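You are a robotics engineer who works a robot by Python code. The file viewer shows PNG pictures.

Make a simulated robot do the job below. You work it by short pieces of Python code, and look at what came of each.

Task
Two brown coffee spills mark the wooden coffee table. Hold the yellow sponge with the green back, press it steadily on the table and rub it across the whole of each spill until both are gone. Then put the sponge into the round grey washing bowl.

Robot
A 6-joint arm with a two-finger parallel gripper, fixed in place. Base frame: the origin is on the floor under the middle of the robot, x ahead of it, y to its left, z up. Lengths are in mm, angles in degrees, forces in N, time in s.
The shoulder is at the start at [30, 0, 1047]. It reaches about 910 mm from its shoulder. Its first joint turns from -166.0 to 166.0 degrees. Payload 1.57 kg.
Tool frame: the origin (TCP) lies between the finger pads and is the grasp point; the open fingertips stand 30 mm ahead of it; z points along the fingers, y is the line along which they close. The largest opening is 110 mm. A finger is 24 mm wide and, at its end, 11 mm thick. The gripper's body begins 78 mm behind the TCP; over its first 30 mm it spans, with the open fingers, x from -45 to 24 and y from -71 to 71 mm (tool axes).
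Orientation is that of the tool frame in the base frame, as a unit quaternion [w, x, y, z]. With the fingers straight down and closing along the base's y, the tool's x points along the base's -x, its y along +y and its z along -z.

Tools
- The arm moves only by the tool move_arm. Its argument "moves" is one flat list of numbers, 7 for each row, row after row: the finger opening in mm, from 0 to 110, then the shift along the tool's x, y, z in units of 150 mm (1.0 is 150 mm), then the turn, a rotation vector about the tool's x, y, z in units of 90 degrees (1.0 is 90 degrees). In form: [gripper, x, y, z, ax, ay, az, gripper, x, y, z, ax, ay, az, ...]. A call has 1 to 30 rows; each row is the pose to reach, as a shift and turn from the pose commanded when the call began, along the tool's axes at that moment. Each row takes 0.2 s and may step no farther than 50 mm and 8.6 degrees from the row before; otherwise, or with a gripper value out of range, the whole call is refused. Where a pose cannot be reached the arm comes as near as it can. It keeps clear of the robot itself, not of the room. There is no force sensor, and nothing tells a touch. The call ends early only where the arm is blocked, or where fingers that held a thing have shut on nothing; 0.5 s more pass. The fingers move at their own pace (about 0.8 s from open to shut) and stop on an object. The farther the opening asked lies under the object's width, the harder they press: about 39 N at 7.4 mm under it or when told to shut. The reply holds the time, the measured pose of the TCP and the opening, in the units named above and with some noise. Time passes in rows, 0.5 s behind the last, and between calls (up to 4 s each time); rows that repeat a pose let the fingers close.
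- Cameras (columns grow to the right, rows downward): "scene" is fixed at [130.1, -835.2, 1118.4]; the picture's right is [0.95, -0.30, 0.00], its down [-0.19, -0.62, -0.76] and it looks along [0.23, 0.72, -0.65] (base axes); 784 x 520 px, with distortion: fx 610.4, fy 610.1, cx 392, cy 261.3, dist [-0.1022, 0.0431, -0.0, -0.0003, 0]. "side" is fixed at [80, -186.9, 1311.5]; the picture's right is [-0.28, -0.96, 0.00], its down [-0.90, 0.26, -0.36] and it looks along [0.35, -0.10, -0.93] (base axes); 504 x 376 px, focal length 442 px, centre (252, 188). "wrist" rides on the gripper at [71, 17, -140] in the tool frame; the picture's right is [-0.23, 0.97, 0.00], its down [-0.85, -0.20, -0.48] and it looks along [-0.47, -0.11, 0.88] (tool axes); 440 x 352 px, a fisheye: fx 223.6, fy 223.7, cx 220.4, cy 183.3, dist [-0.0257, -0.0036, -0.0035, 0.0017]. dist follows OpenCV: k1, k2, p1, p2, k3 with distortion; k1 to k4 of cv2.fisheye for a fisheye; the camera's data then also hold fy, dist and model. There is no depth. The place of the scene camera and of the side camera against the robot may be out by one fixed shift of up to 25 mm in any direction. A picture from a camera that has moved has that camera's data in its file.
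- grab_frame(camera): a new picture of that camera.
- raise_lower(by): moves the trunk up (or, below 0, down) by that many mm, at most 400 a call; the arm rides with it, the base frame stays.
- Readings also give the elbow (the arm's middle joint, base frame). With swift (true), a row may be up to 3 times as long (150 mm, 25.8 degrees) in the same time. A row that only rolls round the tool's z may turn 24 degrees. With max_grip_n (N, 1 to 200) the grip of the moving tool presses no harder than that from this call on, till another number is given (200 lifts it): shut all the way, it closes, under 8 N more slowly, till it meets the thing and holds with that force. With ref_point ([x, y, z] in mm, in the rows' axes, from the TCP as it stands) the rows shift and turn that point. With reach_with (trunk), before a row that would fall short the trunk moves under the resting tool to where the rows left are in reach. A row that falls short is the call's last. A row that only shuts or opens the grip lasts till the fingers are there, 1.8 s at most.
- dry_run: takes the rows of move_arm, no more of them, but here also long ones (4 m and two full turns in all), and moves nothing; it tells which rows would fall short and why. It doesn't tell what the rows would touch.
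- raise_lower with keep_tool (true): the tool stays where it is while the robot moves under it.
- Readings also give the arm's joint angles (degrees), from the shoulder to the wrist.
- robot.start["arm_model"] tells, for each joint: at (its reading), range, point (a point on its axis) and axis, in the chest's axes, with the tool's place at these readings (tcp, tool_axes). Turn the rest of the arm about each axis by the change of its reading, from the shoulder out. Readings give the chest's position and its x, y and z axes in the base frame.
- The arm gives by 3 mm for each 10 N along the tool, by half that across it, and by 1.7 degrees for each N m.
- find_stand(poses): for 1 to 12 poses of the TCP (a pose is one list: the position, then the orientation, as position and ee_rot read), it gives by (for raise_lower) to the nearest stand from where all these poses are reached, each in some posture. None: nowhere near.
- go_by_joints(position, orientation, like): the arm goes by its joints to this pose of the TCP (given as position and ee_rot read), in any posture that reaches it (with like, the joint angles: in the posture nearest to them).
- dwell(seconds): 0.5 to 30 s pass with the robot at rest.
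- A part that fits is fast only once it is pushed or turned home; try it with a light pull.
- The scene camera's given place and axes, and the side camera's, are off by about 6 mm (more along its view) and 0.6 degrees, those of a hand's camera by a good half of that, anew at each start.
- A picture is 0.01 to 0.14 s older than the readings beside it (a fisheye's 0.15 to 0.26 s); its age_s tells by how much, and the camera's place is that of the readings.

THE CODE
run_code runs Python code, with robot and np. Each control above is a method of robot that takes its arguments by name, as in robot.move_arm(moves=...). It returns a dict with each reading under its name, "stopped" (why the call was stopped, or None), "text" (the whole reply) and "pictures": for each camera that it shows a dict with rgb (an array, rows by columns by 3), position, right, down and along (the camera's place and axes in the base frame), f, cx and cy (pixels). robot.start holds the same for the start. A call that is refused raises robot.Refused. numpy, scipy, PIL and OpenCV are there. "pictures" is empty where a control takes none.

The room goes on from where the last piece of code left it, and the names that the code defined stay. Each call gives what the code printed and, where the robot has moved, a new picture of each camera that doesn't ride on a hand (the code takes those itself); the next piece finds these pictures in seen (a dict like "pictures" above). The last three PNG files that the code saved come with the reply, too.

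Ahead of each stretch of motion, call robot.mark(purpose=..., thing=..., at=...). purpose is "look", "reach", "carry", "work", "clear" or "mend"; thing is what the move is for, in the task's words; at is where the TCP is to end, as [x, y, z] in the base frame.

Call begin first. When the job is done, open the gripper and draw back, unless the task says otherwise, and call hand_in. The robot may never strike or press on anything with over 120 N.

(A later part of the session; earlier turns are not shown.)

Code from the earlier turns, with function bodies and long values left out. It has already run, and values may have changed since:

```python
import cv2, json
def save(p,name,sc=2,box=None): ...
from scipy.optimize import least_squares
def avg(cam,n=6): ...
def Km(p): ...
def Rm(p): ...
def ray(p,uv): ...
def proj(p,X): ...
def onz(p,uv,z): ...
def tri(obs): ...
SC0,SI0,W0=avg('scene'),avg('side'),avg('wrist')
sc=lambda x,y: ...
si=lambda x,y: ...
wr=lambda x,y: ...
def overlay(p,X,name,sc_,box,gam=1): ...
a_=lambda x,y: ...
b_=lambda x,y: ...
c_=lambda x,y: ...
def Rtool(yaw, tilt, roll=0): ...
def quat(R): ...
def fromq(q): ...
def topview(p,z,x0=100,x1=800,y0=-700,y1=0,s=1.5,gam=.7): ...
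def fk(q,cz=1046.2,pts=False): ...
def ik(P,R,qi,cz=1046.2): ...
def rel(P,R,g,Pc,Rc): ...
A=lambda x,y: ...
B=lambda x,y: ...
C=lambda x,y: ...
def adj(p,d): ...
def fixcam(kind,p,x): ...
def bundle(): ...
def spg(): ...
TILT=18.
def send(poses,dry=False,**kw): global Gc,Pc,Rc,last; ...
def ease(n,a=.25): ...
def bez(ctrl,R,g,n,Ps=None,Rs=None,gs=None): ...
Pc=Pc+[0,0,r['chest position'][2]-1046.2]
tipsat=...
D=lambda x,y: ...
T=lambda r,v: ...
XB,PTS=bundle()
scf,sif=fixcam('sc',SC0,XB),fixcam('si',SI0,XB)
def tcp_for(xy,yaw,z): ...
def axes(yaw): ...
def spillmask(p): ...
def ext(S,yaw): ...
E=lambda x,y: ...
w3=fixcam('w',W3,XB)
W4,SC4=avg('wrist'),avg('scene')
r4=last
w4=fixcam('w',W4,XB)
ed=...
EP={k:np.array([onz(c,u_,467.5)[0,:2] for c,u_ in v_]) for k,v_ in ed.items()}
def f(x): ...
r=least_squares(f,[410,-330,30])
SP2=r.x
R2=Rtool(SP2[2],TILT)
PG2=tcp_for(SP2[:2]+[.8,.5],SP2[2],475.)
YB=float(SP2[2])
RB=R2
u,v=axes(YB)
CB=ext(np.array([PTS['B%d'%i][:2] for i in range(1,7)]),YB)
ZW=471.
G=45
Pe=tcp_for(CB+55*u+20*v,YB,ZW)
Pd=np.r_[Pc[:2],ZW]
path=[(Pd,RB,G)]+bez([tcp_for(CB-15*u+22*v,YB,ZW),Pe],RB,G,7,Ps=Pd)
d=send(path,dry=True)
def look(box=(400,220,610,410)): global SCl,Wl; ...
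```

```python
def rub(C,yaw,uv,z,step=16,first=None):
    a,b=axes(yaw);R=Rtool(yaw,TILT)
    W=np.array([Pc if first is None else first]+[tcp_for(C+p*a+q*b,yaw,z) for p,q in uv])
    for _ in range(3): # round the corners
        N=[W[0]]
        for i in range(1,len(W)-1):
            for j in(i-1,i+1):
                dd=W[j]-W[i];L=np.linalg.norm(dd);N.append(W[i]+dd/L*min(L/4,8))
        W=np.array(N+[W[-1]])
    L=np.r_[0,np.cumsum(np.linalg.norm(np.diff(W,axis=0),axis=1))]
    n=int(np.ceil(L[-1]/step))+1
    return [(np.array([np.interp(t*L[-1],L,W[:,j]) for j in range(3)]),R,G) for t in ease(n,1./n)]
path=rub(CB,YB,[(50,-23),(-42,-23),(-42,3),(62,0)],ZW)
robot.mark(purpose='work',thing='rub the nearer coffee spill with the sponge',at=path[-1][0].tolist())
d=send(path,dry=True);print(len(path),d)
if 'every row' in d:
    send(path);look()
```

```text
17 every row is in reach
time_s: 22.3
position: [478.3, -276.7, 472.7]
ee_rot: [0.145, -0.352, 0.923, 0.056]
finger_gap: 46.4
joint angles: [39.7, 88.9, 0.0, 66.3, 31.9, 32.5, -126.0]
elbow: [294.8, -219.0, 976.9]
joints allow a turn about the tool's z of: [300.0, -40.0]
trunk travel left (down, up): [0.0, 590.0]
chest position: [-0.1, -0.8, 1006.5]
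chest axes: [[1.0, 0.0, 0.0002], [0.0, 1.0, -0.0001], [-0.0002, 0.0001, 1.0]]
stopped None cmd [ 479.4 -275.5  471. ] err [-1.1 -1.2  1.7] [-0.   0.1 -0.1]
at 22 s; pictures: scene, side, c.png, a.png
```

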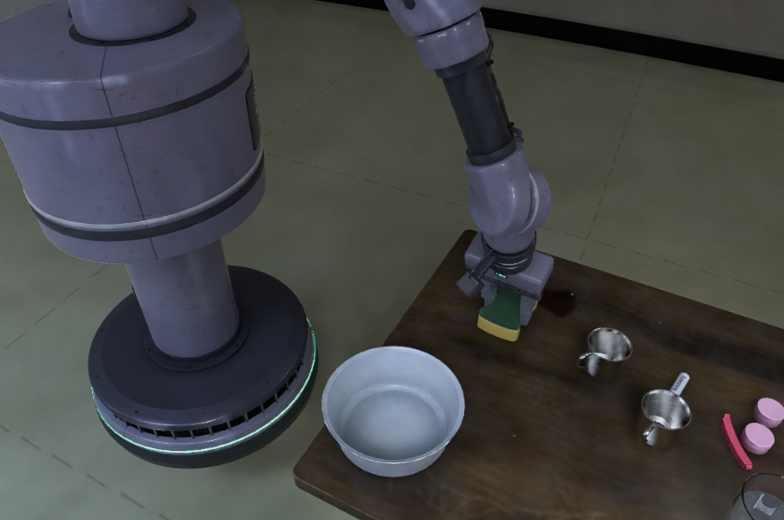

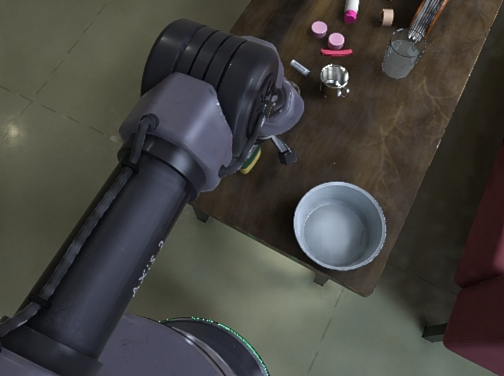

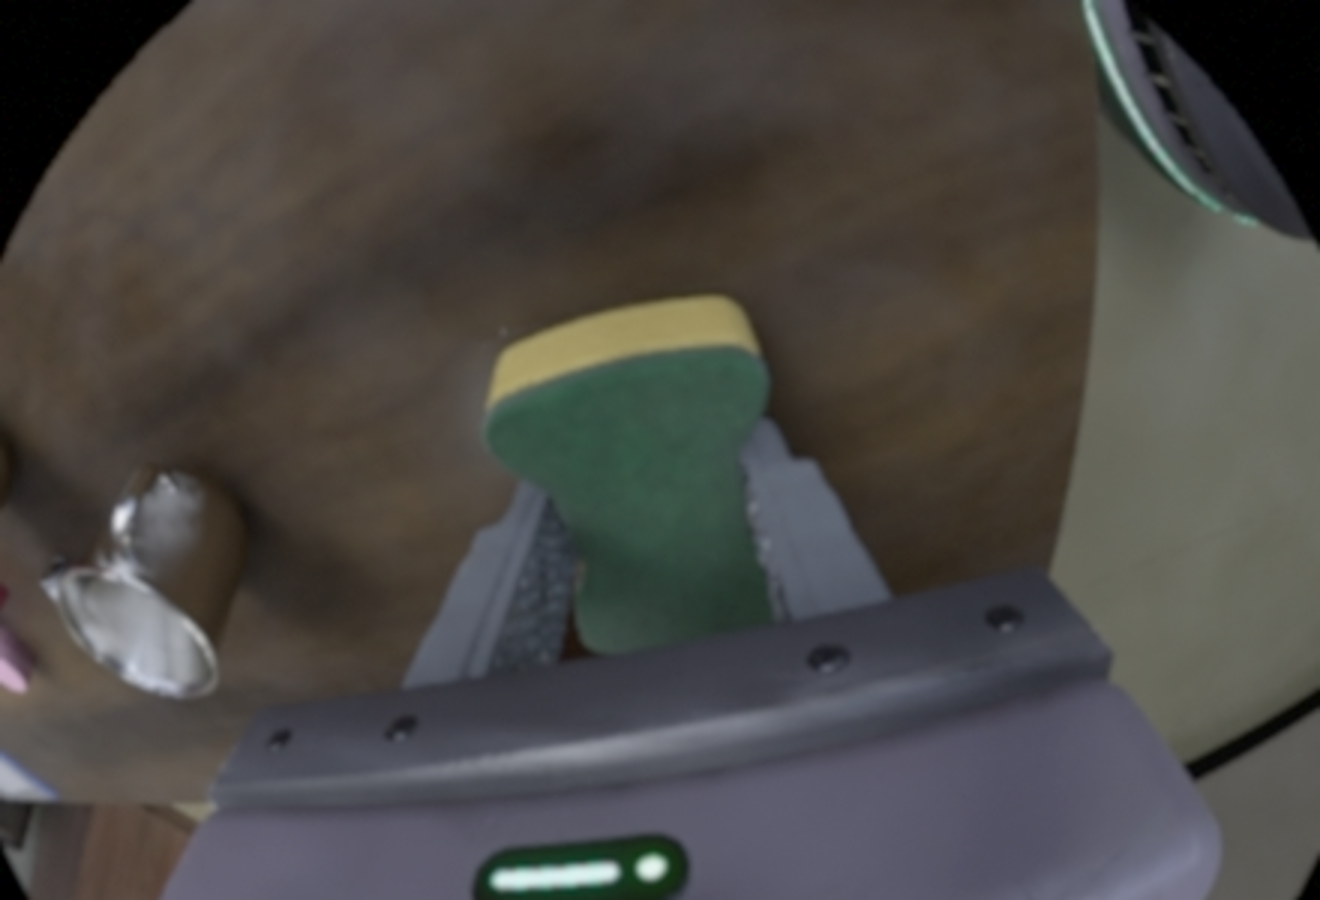

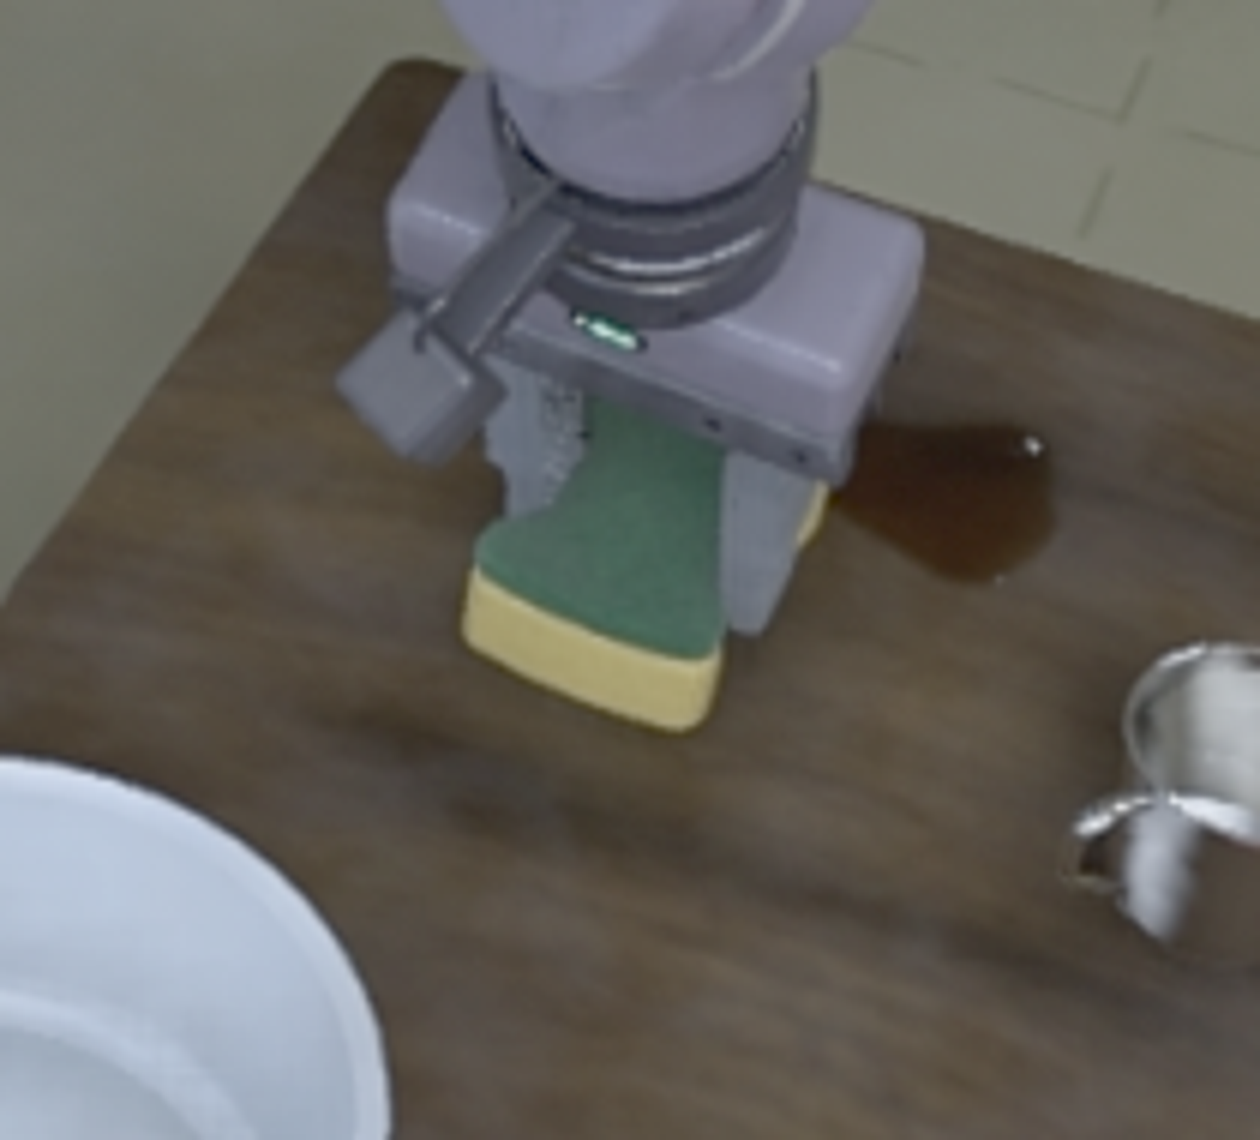

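```python
CA=np.array([574.,-265]);YA=2.;RA=Rtool(YA,TILT);ua,va=axes(YA)
Pst=tcp_for(CA-52*ua+23*va,YA,ZW)
hop=bez([Pc+[0,0,18],Pst+[0,0,18],Pst],RA,G,7)
wipe=rub(CA,YA,[(42,23),(42,0),(-45,0),(-45,-23),(40,-23),(40,-3),(-100,-3)],ZW,first=Pst)
print(len(wipe));d=send(hop+wipe[::2],dry=True);print(d)
q=last['joint angles'];Q=[]
for P,R,g in hop+wipe:
    q,e=ik(P,R,q,1006.5);Q.append(q)
Q=np.array(Q);print(Q.min(0),Q.max(0),np.abs(np.diff(Q,axis=0)).max(0))
if 'every row' in d and len(wipe)<=30:
    robot.mark(purpose='carry',thing='sponge to the far coffee spill',at=Pst.tolist())
    send(hop)
    if last['stopped'] is None and 45.6<last['finger_gap']<48 and .8<last['position'][2]-ZW<4:
        robot.mark(purpose='work',thing='rub the far coffee spill with the sponge',at=wipe[-1][0].tolist())
        send(wipe)
    look()
```

```text
29
every row is in reach
[  26.3   84.7    0.    34.8   10.    11.7 -134.6] [ 39.6 101.1   0.   81.8  90.2  34.7 -54.1] [ 2.   3.1  0.   7.5 12.9  5.  13.4]
time_s: 24.1
position: [514.3, -243.8, 473.2]
ee_rot: [0.157, -0.015, 0.987, 0.003]
finger_gap: 46.4
joint angles: [31.1, 86.0, 0.0, 76.1, 71.8, 11.6, -109.0]
elbow: [326.9, -176.9, 996.4]
joints allow a turn about the tool's z of: [280.0, -70.0]
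trunk travel left (down, up): [0.0, 590.0]
chest position: [-0.2, -0.8, 1006.6]
chest axes: [[1.0, 0.0, 0.0003], [0.0, 1.0, -0.0002], [-0.0003, 0.0002, 1.0]]
stopped None cmd [ 515. -244.  471.] err [-0.7  0.2  2.2] [ 0.1 -0.1 -0.2]
time_s: 30.2
position: [469.6, -270.9, 473.2]
ee_rot: [0.159, -0.016, 0.987, 0.002]
finger_gap: 46.1
joint angles: [37.1, 84.5, 0.0, 82.1, 91.7, 13.2, -135.9]
elbow: [305.0, -207.6, 999.9]
joints allow a turn about the tool's z of: [310.0, -40.0]
trunk travel left (down, up): [0.0, 590.0]
chest position: [0.0, -0.8, 1006.5]
chest axes: [[1.0, 0.0, 0.0002], [0.0, 1.0, -0.0001], [-0.0002, 0.0001, 1.0]]
stopped None cmd [ 468.  -271.7  471. ] err [1.6 0.8 2.2] [-0.1 -0.3 -0.2]
at 30 s; pictures: scene, side, c.png, a.png
```

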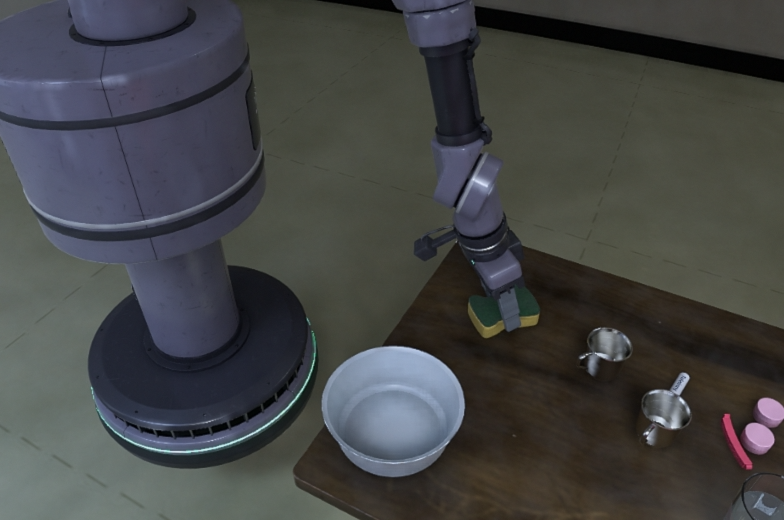

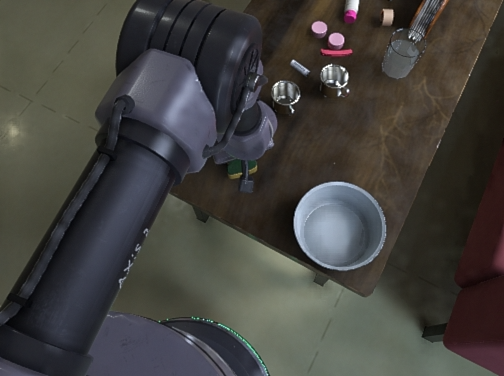

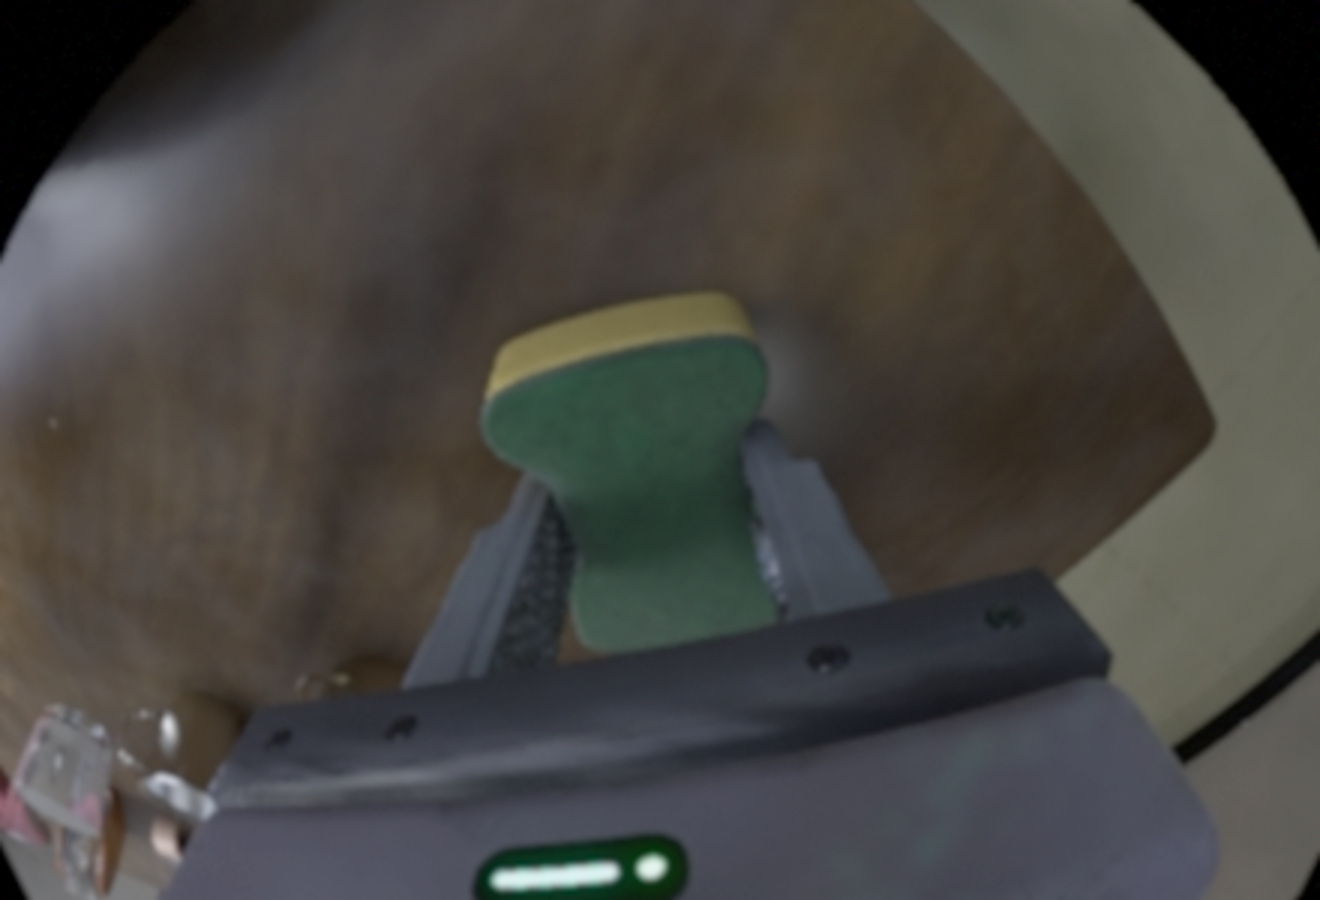

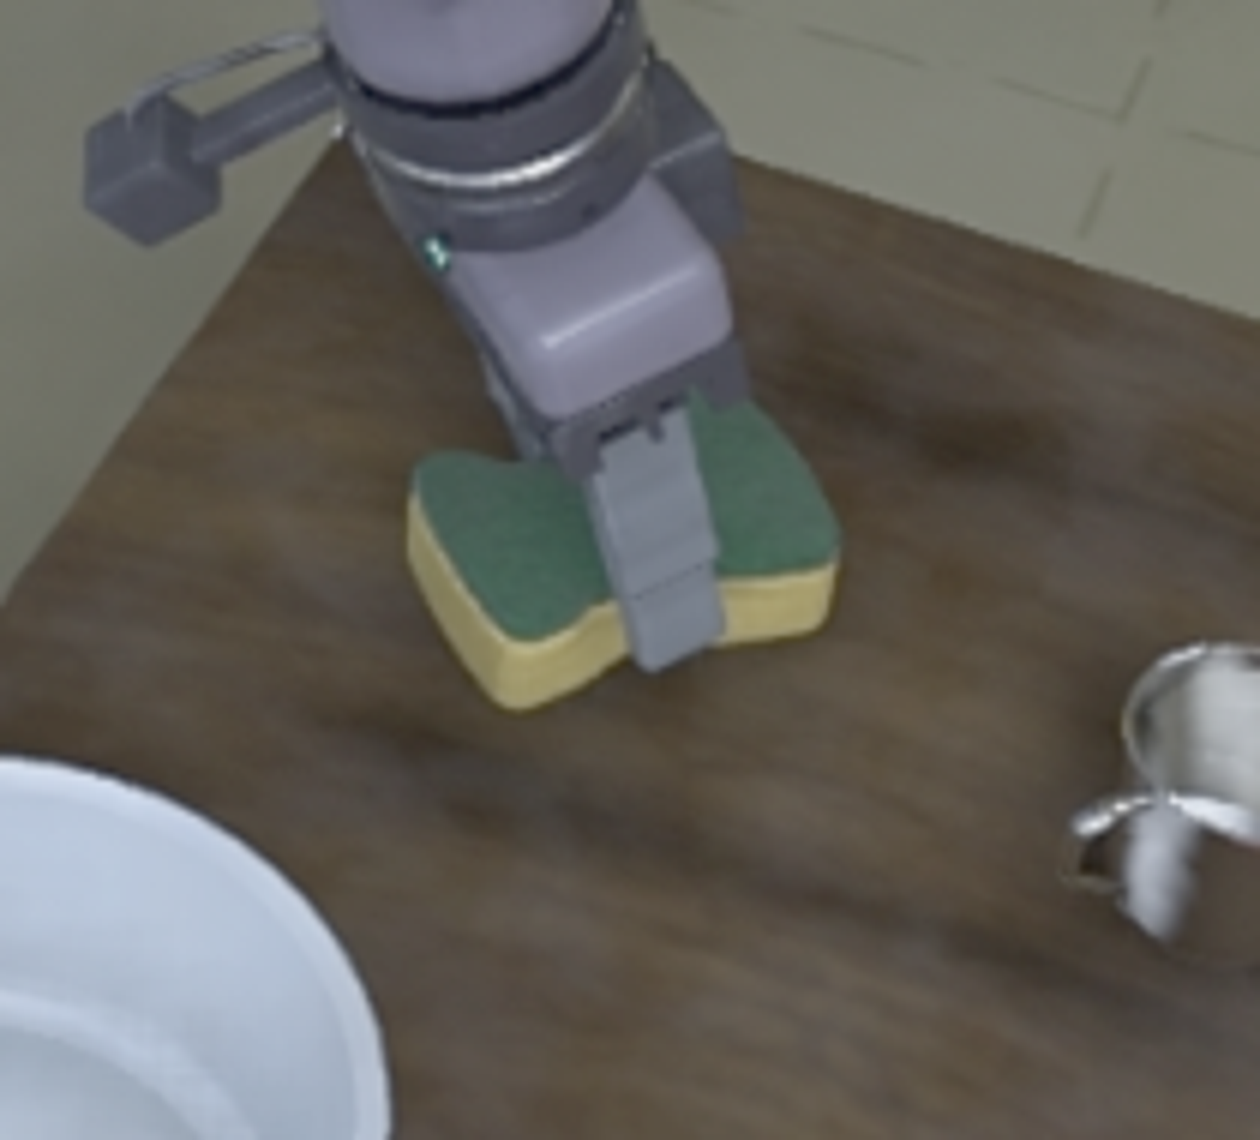

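```python
SC7=avg('scene',12)
def cmp(P0_,P1_,box,name,k=7):
    x0,y0,x1,y1=box
    a=cv2.GaussianBlur(P0_['rgb'].astype(np.float32),(0,0),.8)[y0:y1,x0:x1];b=cv2.GaussianBlur(P1_['rgb'].astype(np.float32),(0,0),.8)[y0:y1,x0:x1]
    g=120/np.median(b)
    ra=np.repeat((128+220*np.log((b[...,0]+1)/(a[...,0]+1)))[...,None],3,2)
    ch=np.repeat((60+200*np.log((b[...,0]+1)/(b[...,2]+1)))[...,None],3,2)
    im=np.vstack([np.hstack([a*g,b*g]),np.hstack([ra,ch])]).clip(0,255).astype(np.uint8)
    save(im,name,k)
cmp(SC0,SC7,(440,265,600,385),'d.png',5)
```

```text
at 30 s; pictures: d.png
```

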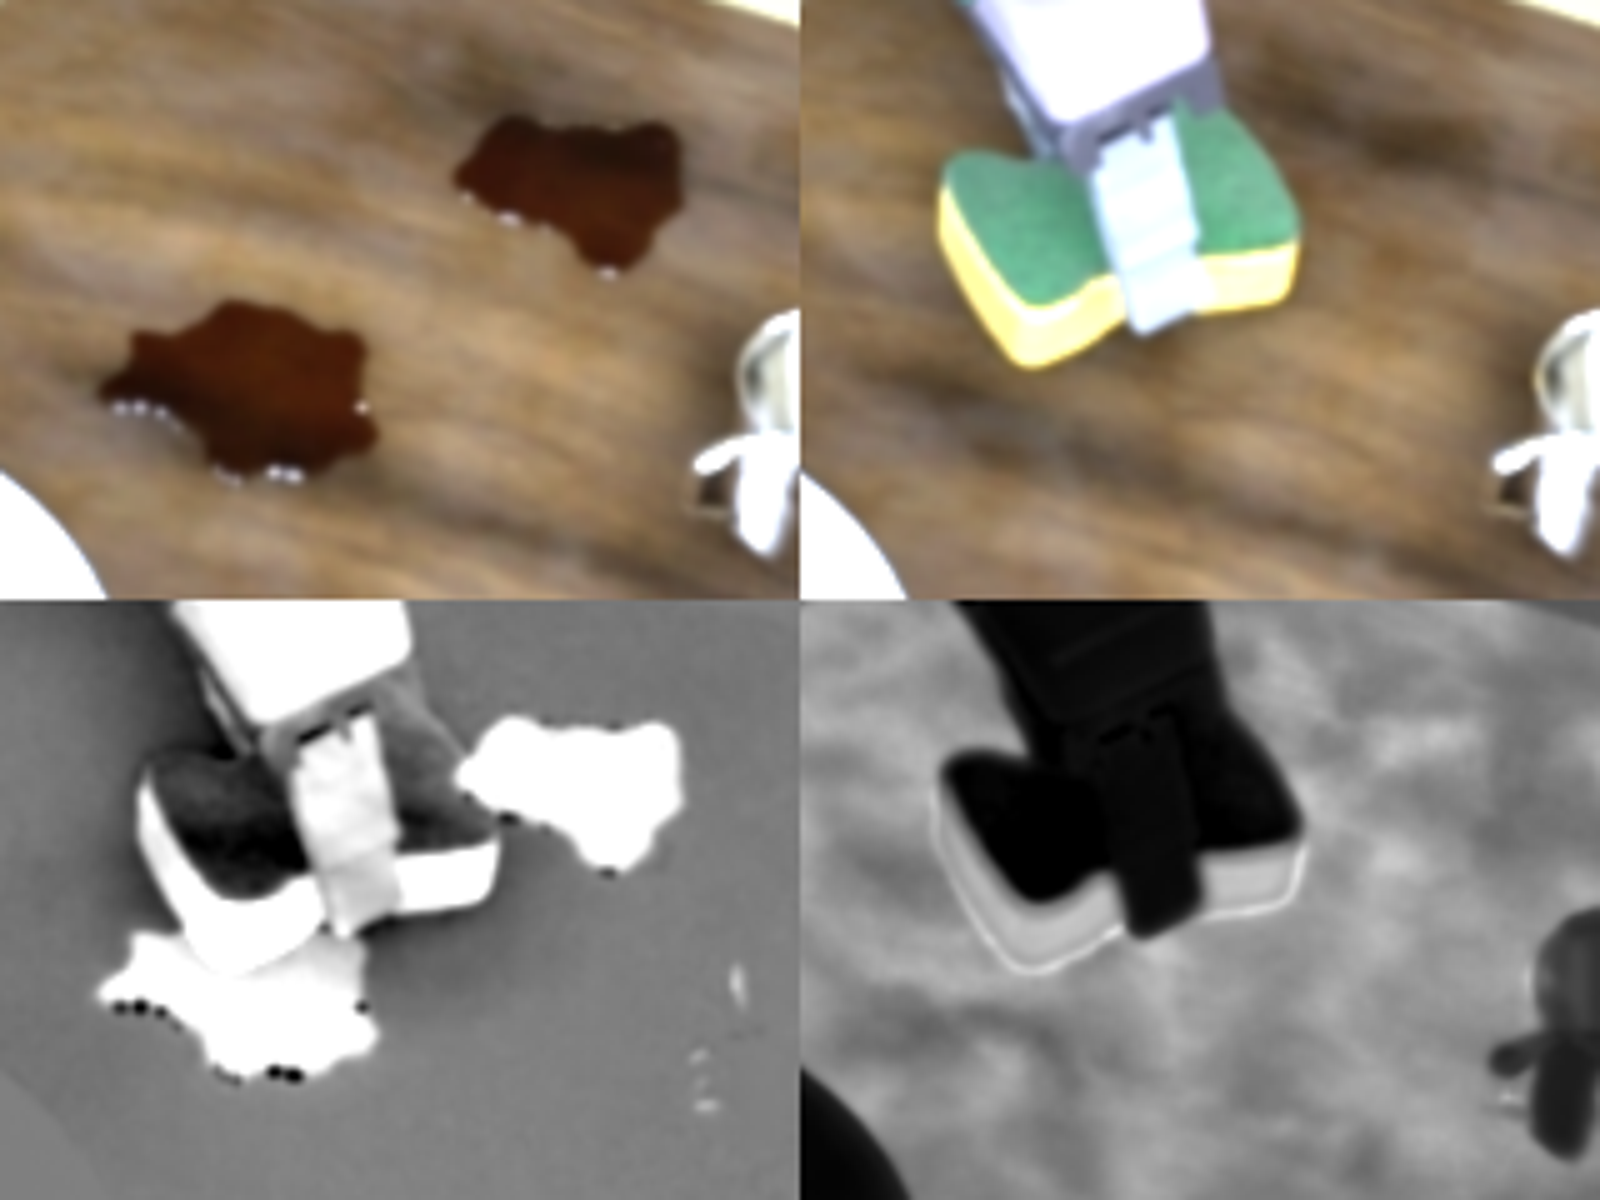

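```python
rim=[(scf,sc(125,610)),(scf,sc(556,615)),(scf,sc(345,436)),(sif,si(694,885)),(sif,si(1065,915)),(sif,si(870,725)),(sif,si(890,1083)),(w3,D(400,240)),(w3,D(100,185)),(w3,D(900,90)),(scf,sc(180,497)),(scf,sc(505,503))]
def f(x): return [np.linalg.norm(onz(c,u_,x[2])[0,:2]-x[:2])-x[3] for c,u_ in rim]
r=least_squares(f,[255,-413,497,86]);print(r.x,r.fun);BW=r.x
print(onz(sif,[si(736,920),si(975,925),si(850,815)],440))
YW=15.;RW=Rtool(YW,TILT)
Pab=tcp_for(BW[:2],YW,555);Prel=tcp_for(BW[:2],YW,481.5)
robot.mark(purpose='carry',thing='sponge into the round grey washing bowl',at=Prel.tolist())
path=bez([Pc+[0,0,120],Pab+[30,20,55],Pab],RW,G,13)
q=last['joint angles']
for P,R,g in path:
    q,e=ik(P,R,q,1006.5);print(P,round(np.linalg.norm(P[:2]-BW[:2])),q,round(e,1))
d=send(path,dry=True);print(d)
if 'every row' in d and np.linalg.norm(BW[:2]-[255,-413])<6:
    send(path)
    SC8,SI8,W8=avg('scene',12),avg('side',12),avg('wrist')
    cmp(SC0,SC8,(440,265,600,385),'d.png',5);cmp(SI0,SI8,(180,85,300,205),'e.png',5)
    overlay(W8,None,'c.png',3,(0,0,440,300),.8)
```

```text
[ 255.2 -413.2  500.9   87.1] [-0.5  0.9  1.3  0.2  0.2  1.   0.4 -1.4 -1.1 -0.5 -0.7  0.2]
[[ 278.5 -356.8  440. ]
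 [ 242.  -471.7  440. ]
 [ 315.1 -431.5  440. ]]
[ 467.8 -271.8  476.2] 255 [  37.2   83.9    0.    82.7   89.8   13.1 -134.5] 0.0
[ 466.  -273.   491.5] 253 [  37.6   81.3    0.    85.2   88.6   13.3 -134.4] 0.0
[ 458.  -278.2  515.2] 244 [  38.8   77.4    0.    89.2   86.4   14.  -134.7] 0.0
[ 440.1 -289.9  540.3] 222 [  41.6   73.1    0.    93.7   83.2   15.1 -136. ] 0.0
[ 417.  -304.9  558.9] 195 [  45.2   69.9    0.    97.1   79.2   16.3 -137.5] 0.0
[ 391.3 -321.7  571.8] 164 [  49.3   67.6    0.    99.3   74.4   17.7 -138.7] 0.0
[ 364.2 -339.4  580. ] 132 [  53.6   66.3    0.   100.5   69.    19.2 -139.6] 0.0
[ 336.5 -357.5  584. ] 99 [  58.    65.7    0.   100.7   63.2   20.8 -140.2] 0.0
[ 308.6 -375.7  583.7] 65 [  62.5   66.     0.    99.8   57.2   22.6 -140.7] 0.0
[ 281.4 -393.6  578.3] 33 [  66.7   67.2    0.    97.9   51.5   24.4 -141.3] 0.0
[ 261.7 -406.5  568.6] 9 [  69.6   69.     0.    95.4   47.6   25.8 -142. ] 0.0
[ 251.8 -413.1  559. ] 3 [  71.1   70.8    0.    93.5   45.8   26.5 -142.6] 0.0
[ 249.2 -414.8  555. ] 6 [  71.5   71.5    0.    92.8   45.4   26.6 -142.8] 0.0
every row is in reach
time_s: 33.2
position: [248.8, -413.9, 555.1]
ee_rot: [0.157, -0.128, 0.979, 0.019]
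finger_gap: 46.0
joint angles: [71.5, 71.4, 0.0, 93.0, 46.1, 26.6, -143.5]
elbow: [136.2, -320.6, 1078.5]
joints allow a turn about the tool's z of: [310.0, -30.0]
trunk travel left (down, up): [0.0, 590.0]
chest position: [0.1, -0.9, 1006.5]
chest axes: [[1.0, 0.0, 0.0], [0.0, 1.0, 0.0], [0.0, 0.0, 1.0]]
stopped None cmd [ 249.2 -414.8  555. ] err [-0.4  0.9  0.1] [-0.1 -0.2 -0.1]
at 33 s; pictures: scene, side, d.png, e.png, c.png
```

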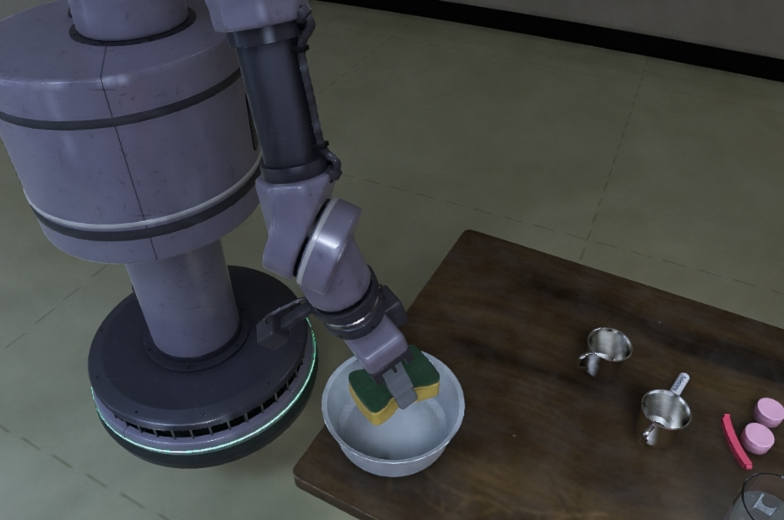

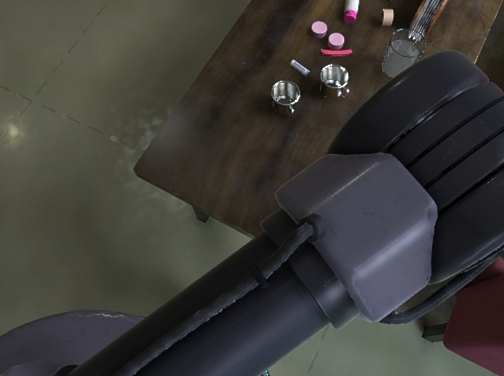

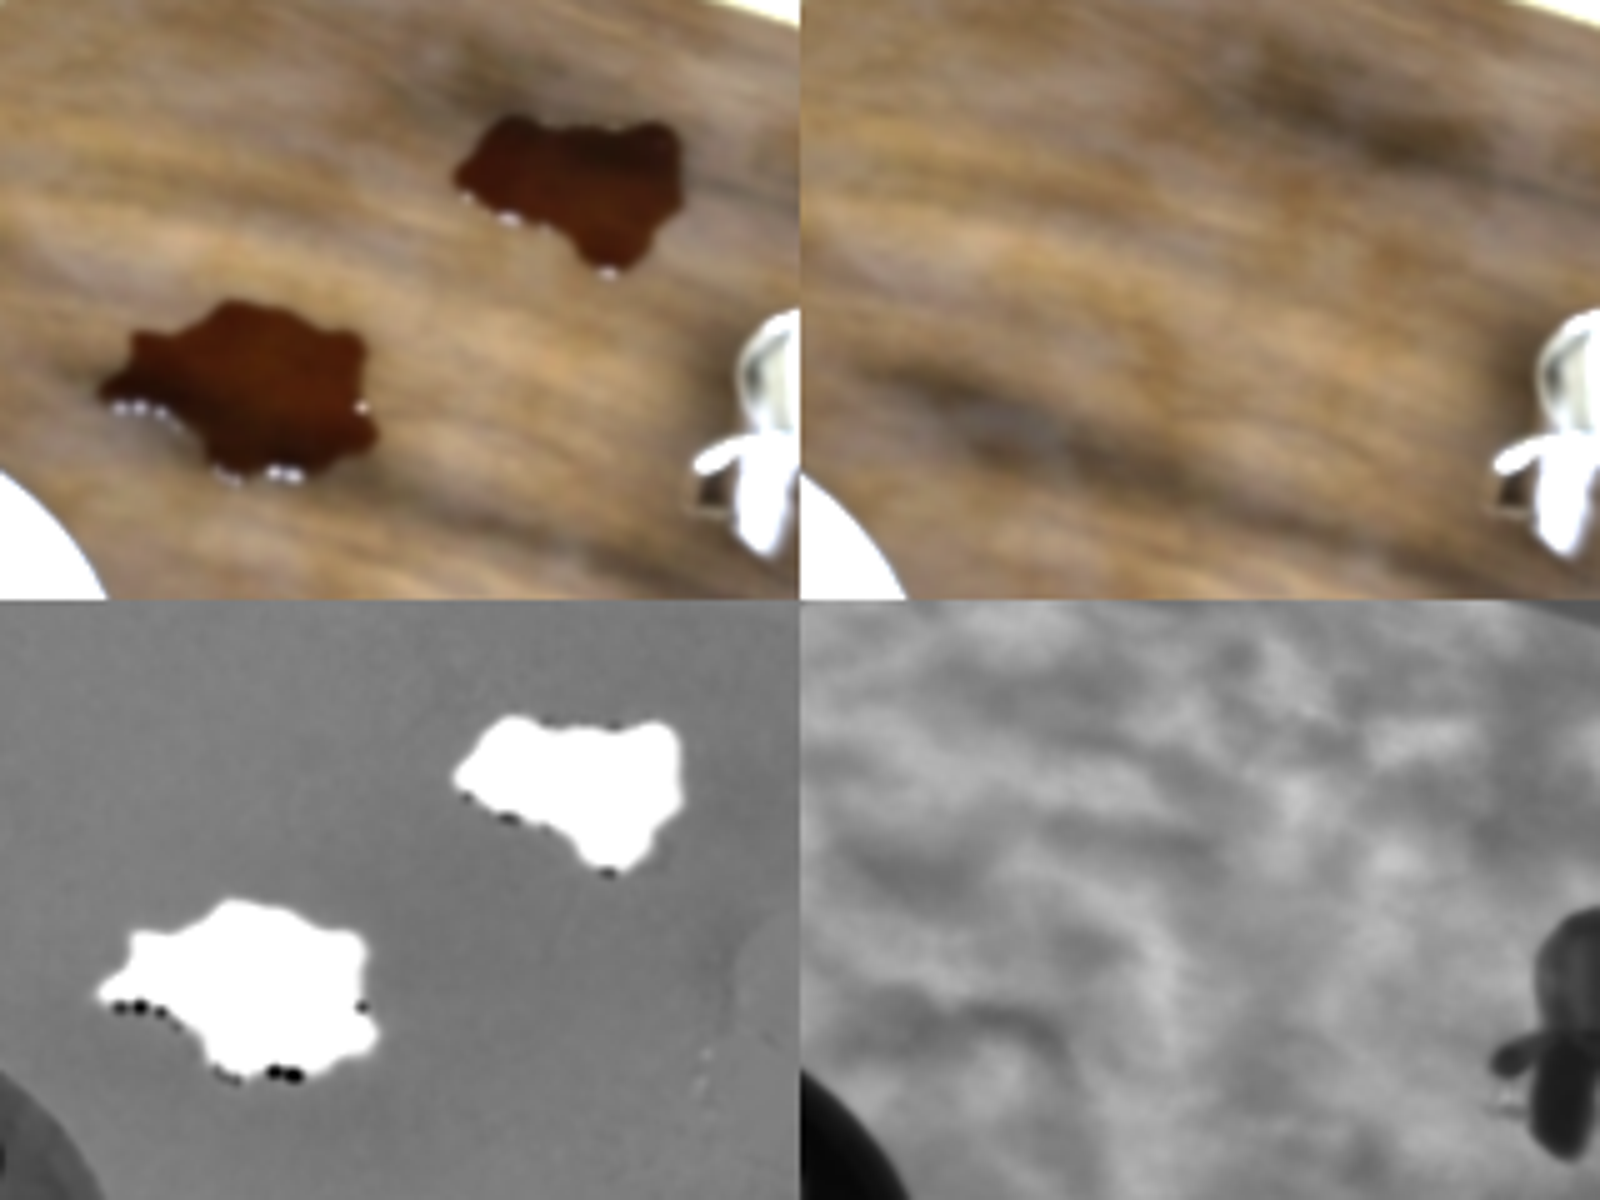

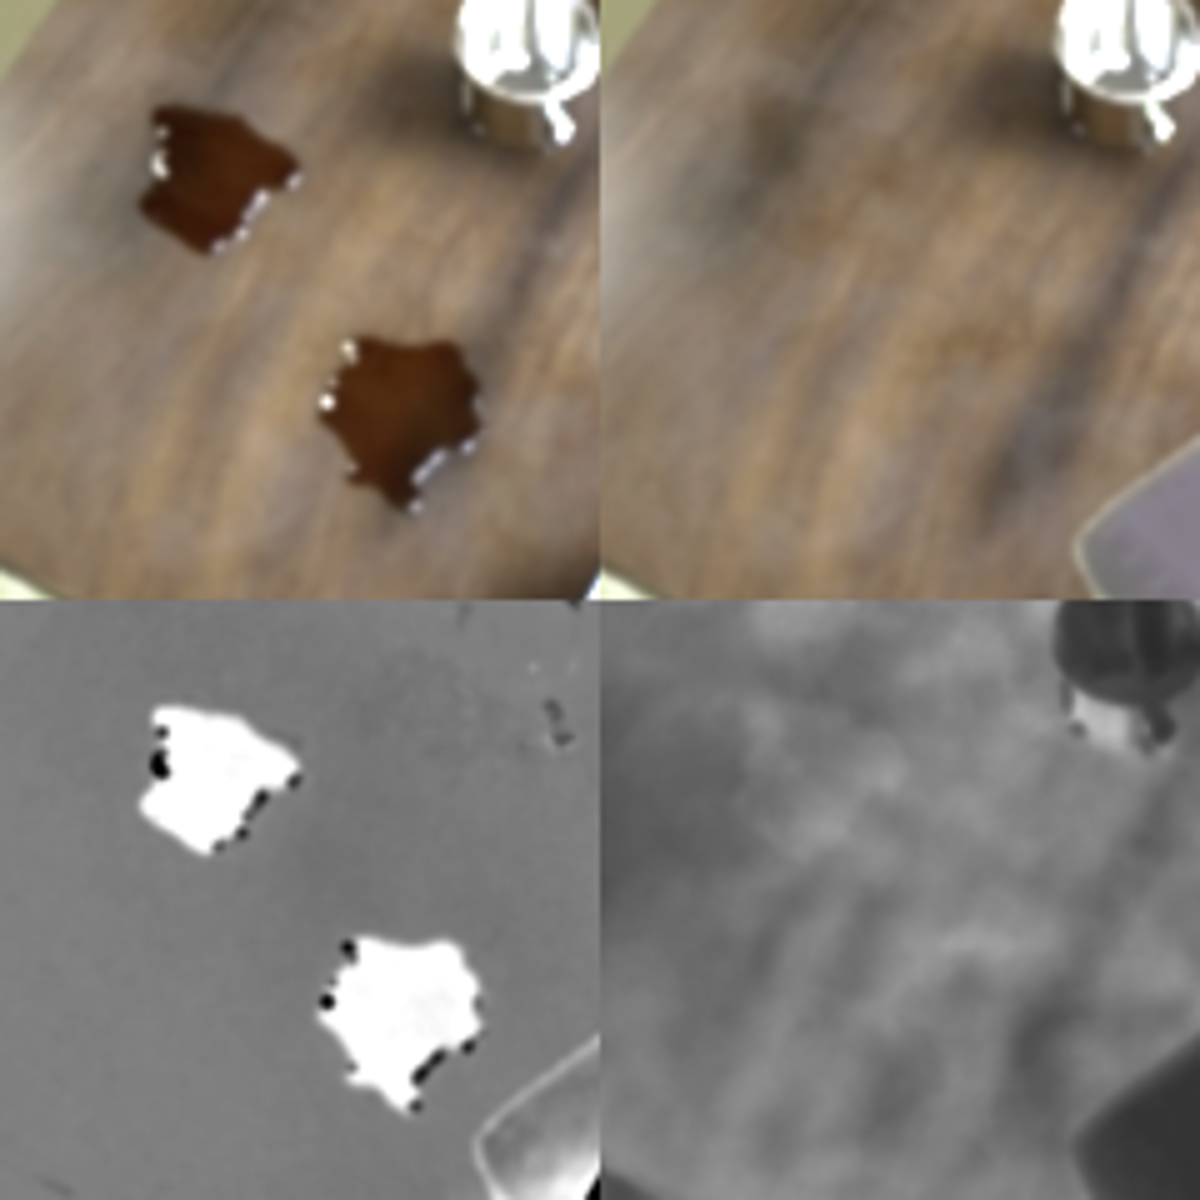

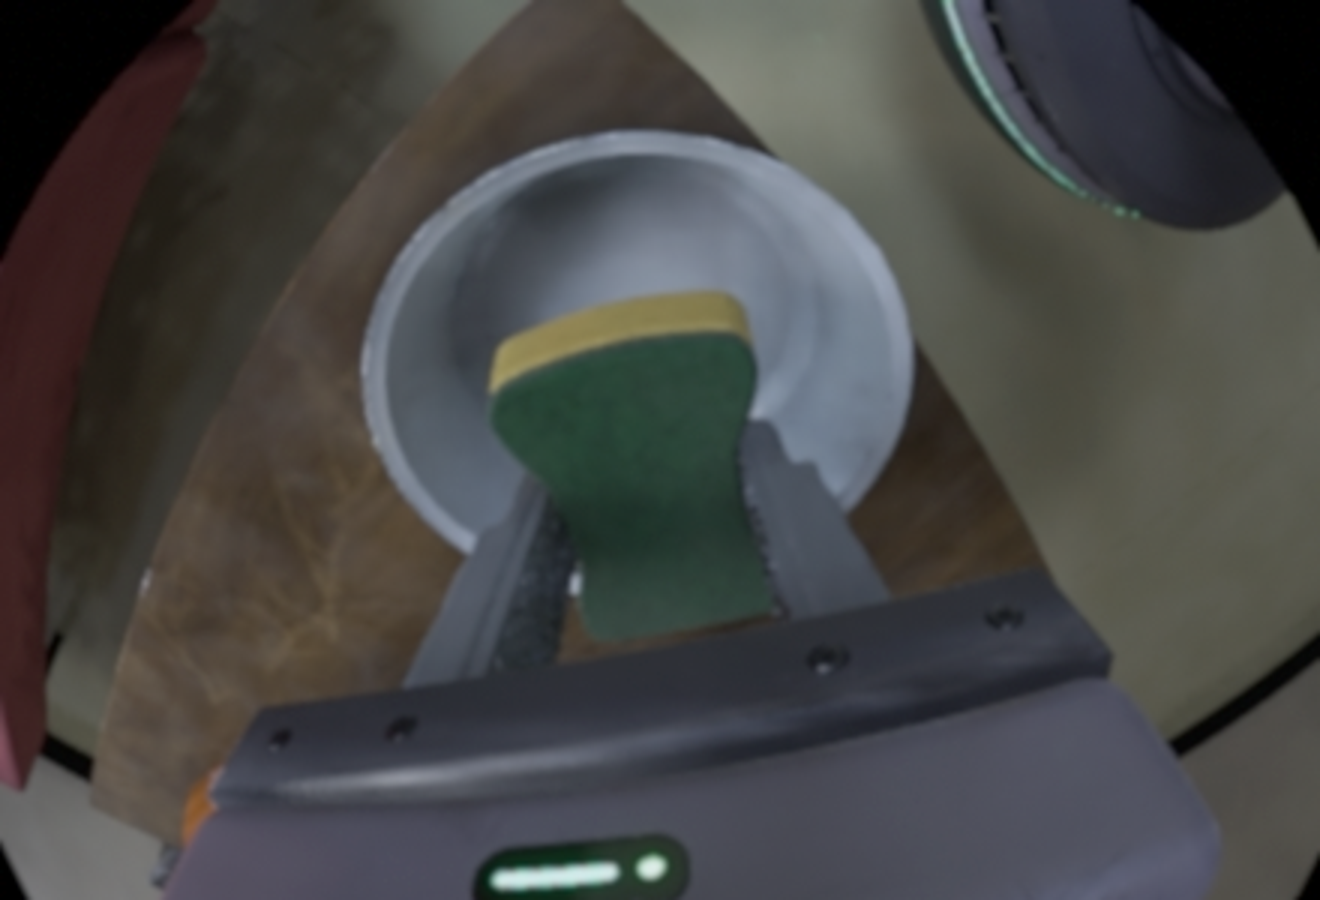

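```python
def tv(p,cam,k=5):
    q=fixcam(cam,p,XB)
    xs=np.arange(370,650,1/k);ys=np.arange(-205,-370,-1/k)
    Y,X=np.meshgrid(ys,xs,indexing='ij')
    u_=proj(q,np.c_[X.ravel(),Y.ravel(),np.full(X.size,437.)]).reshape(*X.shape,2).astype(np.float32)
    return cv2.remap(p.get('fl',p['rgb']).astype(np.float32),u_[...,0],u_[...,1],cv2.INTER_CUBIC)
def avgf(cam,n=20):
    ps=[robot.grab_frame(camera=cam)['pictures'][cam] for i in range(n)]
    p=dict(ps[-1]);p['fl']=np.mean([q['rgb'].astype(np.float32) for q in ps],0);p['rgb']=p['fl'].round().astype(np.uint8);return p
T0=tv(SC0,'sc');M0=(cv2.GaussianBlur(T0[...,1],(0,0),3)<21).astype(np.uint8)
CN=[c for c in cv2.findContours(M0,cv2.RETR_EXTERNAL,cv2.CHAIN_APPROX_NONE)[0] if len(c)>300]
def outl(im):
    im=np.ascontiguousarray(im.clip(0,255).astype(np.uint8))
    for c in CN:
        for p in c[::14,0]: cv2.circle(im,(int(p[0]),int(p[1])),1,(0,255,255),-1)
    return im
def tint(p,cam,name):
    t=cv2.GaussianBlur(tv(p,cam),(0,0),4);l=np.log(t+1);l-=np.median(l,(0,1));m=l.mean(2,keepdims=True)
    save(outl(128+250*m+900*(l-m)),name,1);return t
SC8,SI8=avgf('scene'),avgf('side')
T8=tint(SC8,'sc','a.png');U8=tint(SI8,'si','b.png')
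```

```text
at 33 s; pictures: a.png, b.png
```

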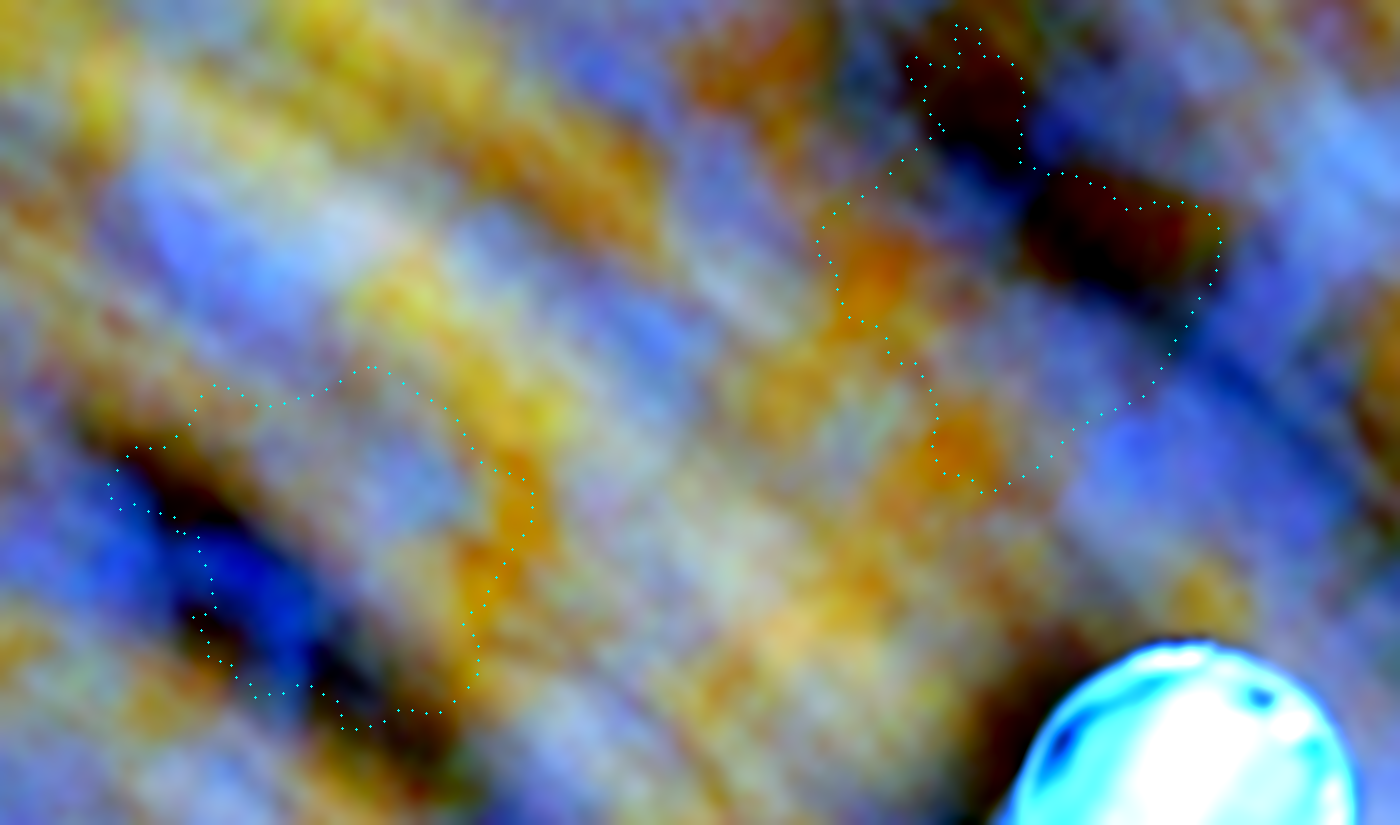

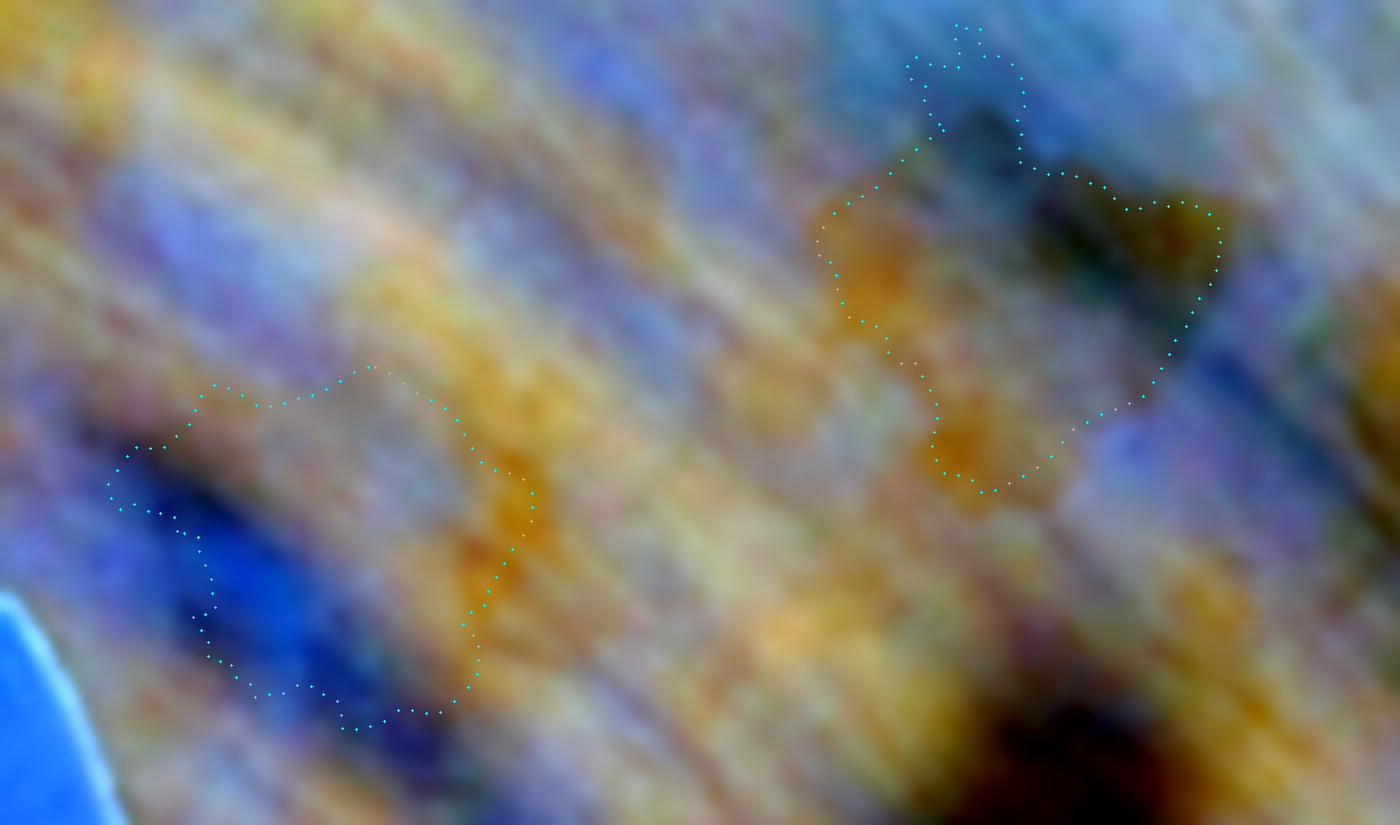

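```python
U0=tv(SI0,'si')
def ratio(t1,t0,name,g=900):
    l=np.log(t1+1)-np.log(t0+1);l-=np.median(l,(0,1));m=l.mean(2,keepdims=True)
    save(outl(128+300*m+g*(l-m)),name,1);return l
L1=ratio(T8,cv2.GaussianBlur(T0,(0,0),4),'a.png',1500);L2=ratio(U8,cv2.GaussianBlur(U0,(0,0),4),'b.png',1500)
save(outl(np.repeat((128+600*(L1[...,0]-np.median(L1[...,0][M0>0])))[...,None],3,2)),'c.png',1)
```

```text
at 33 s; pictures: a.png, b.png, c.png
```

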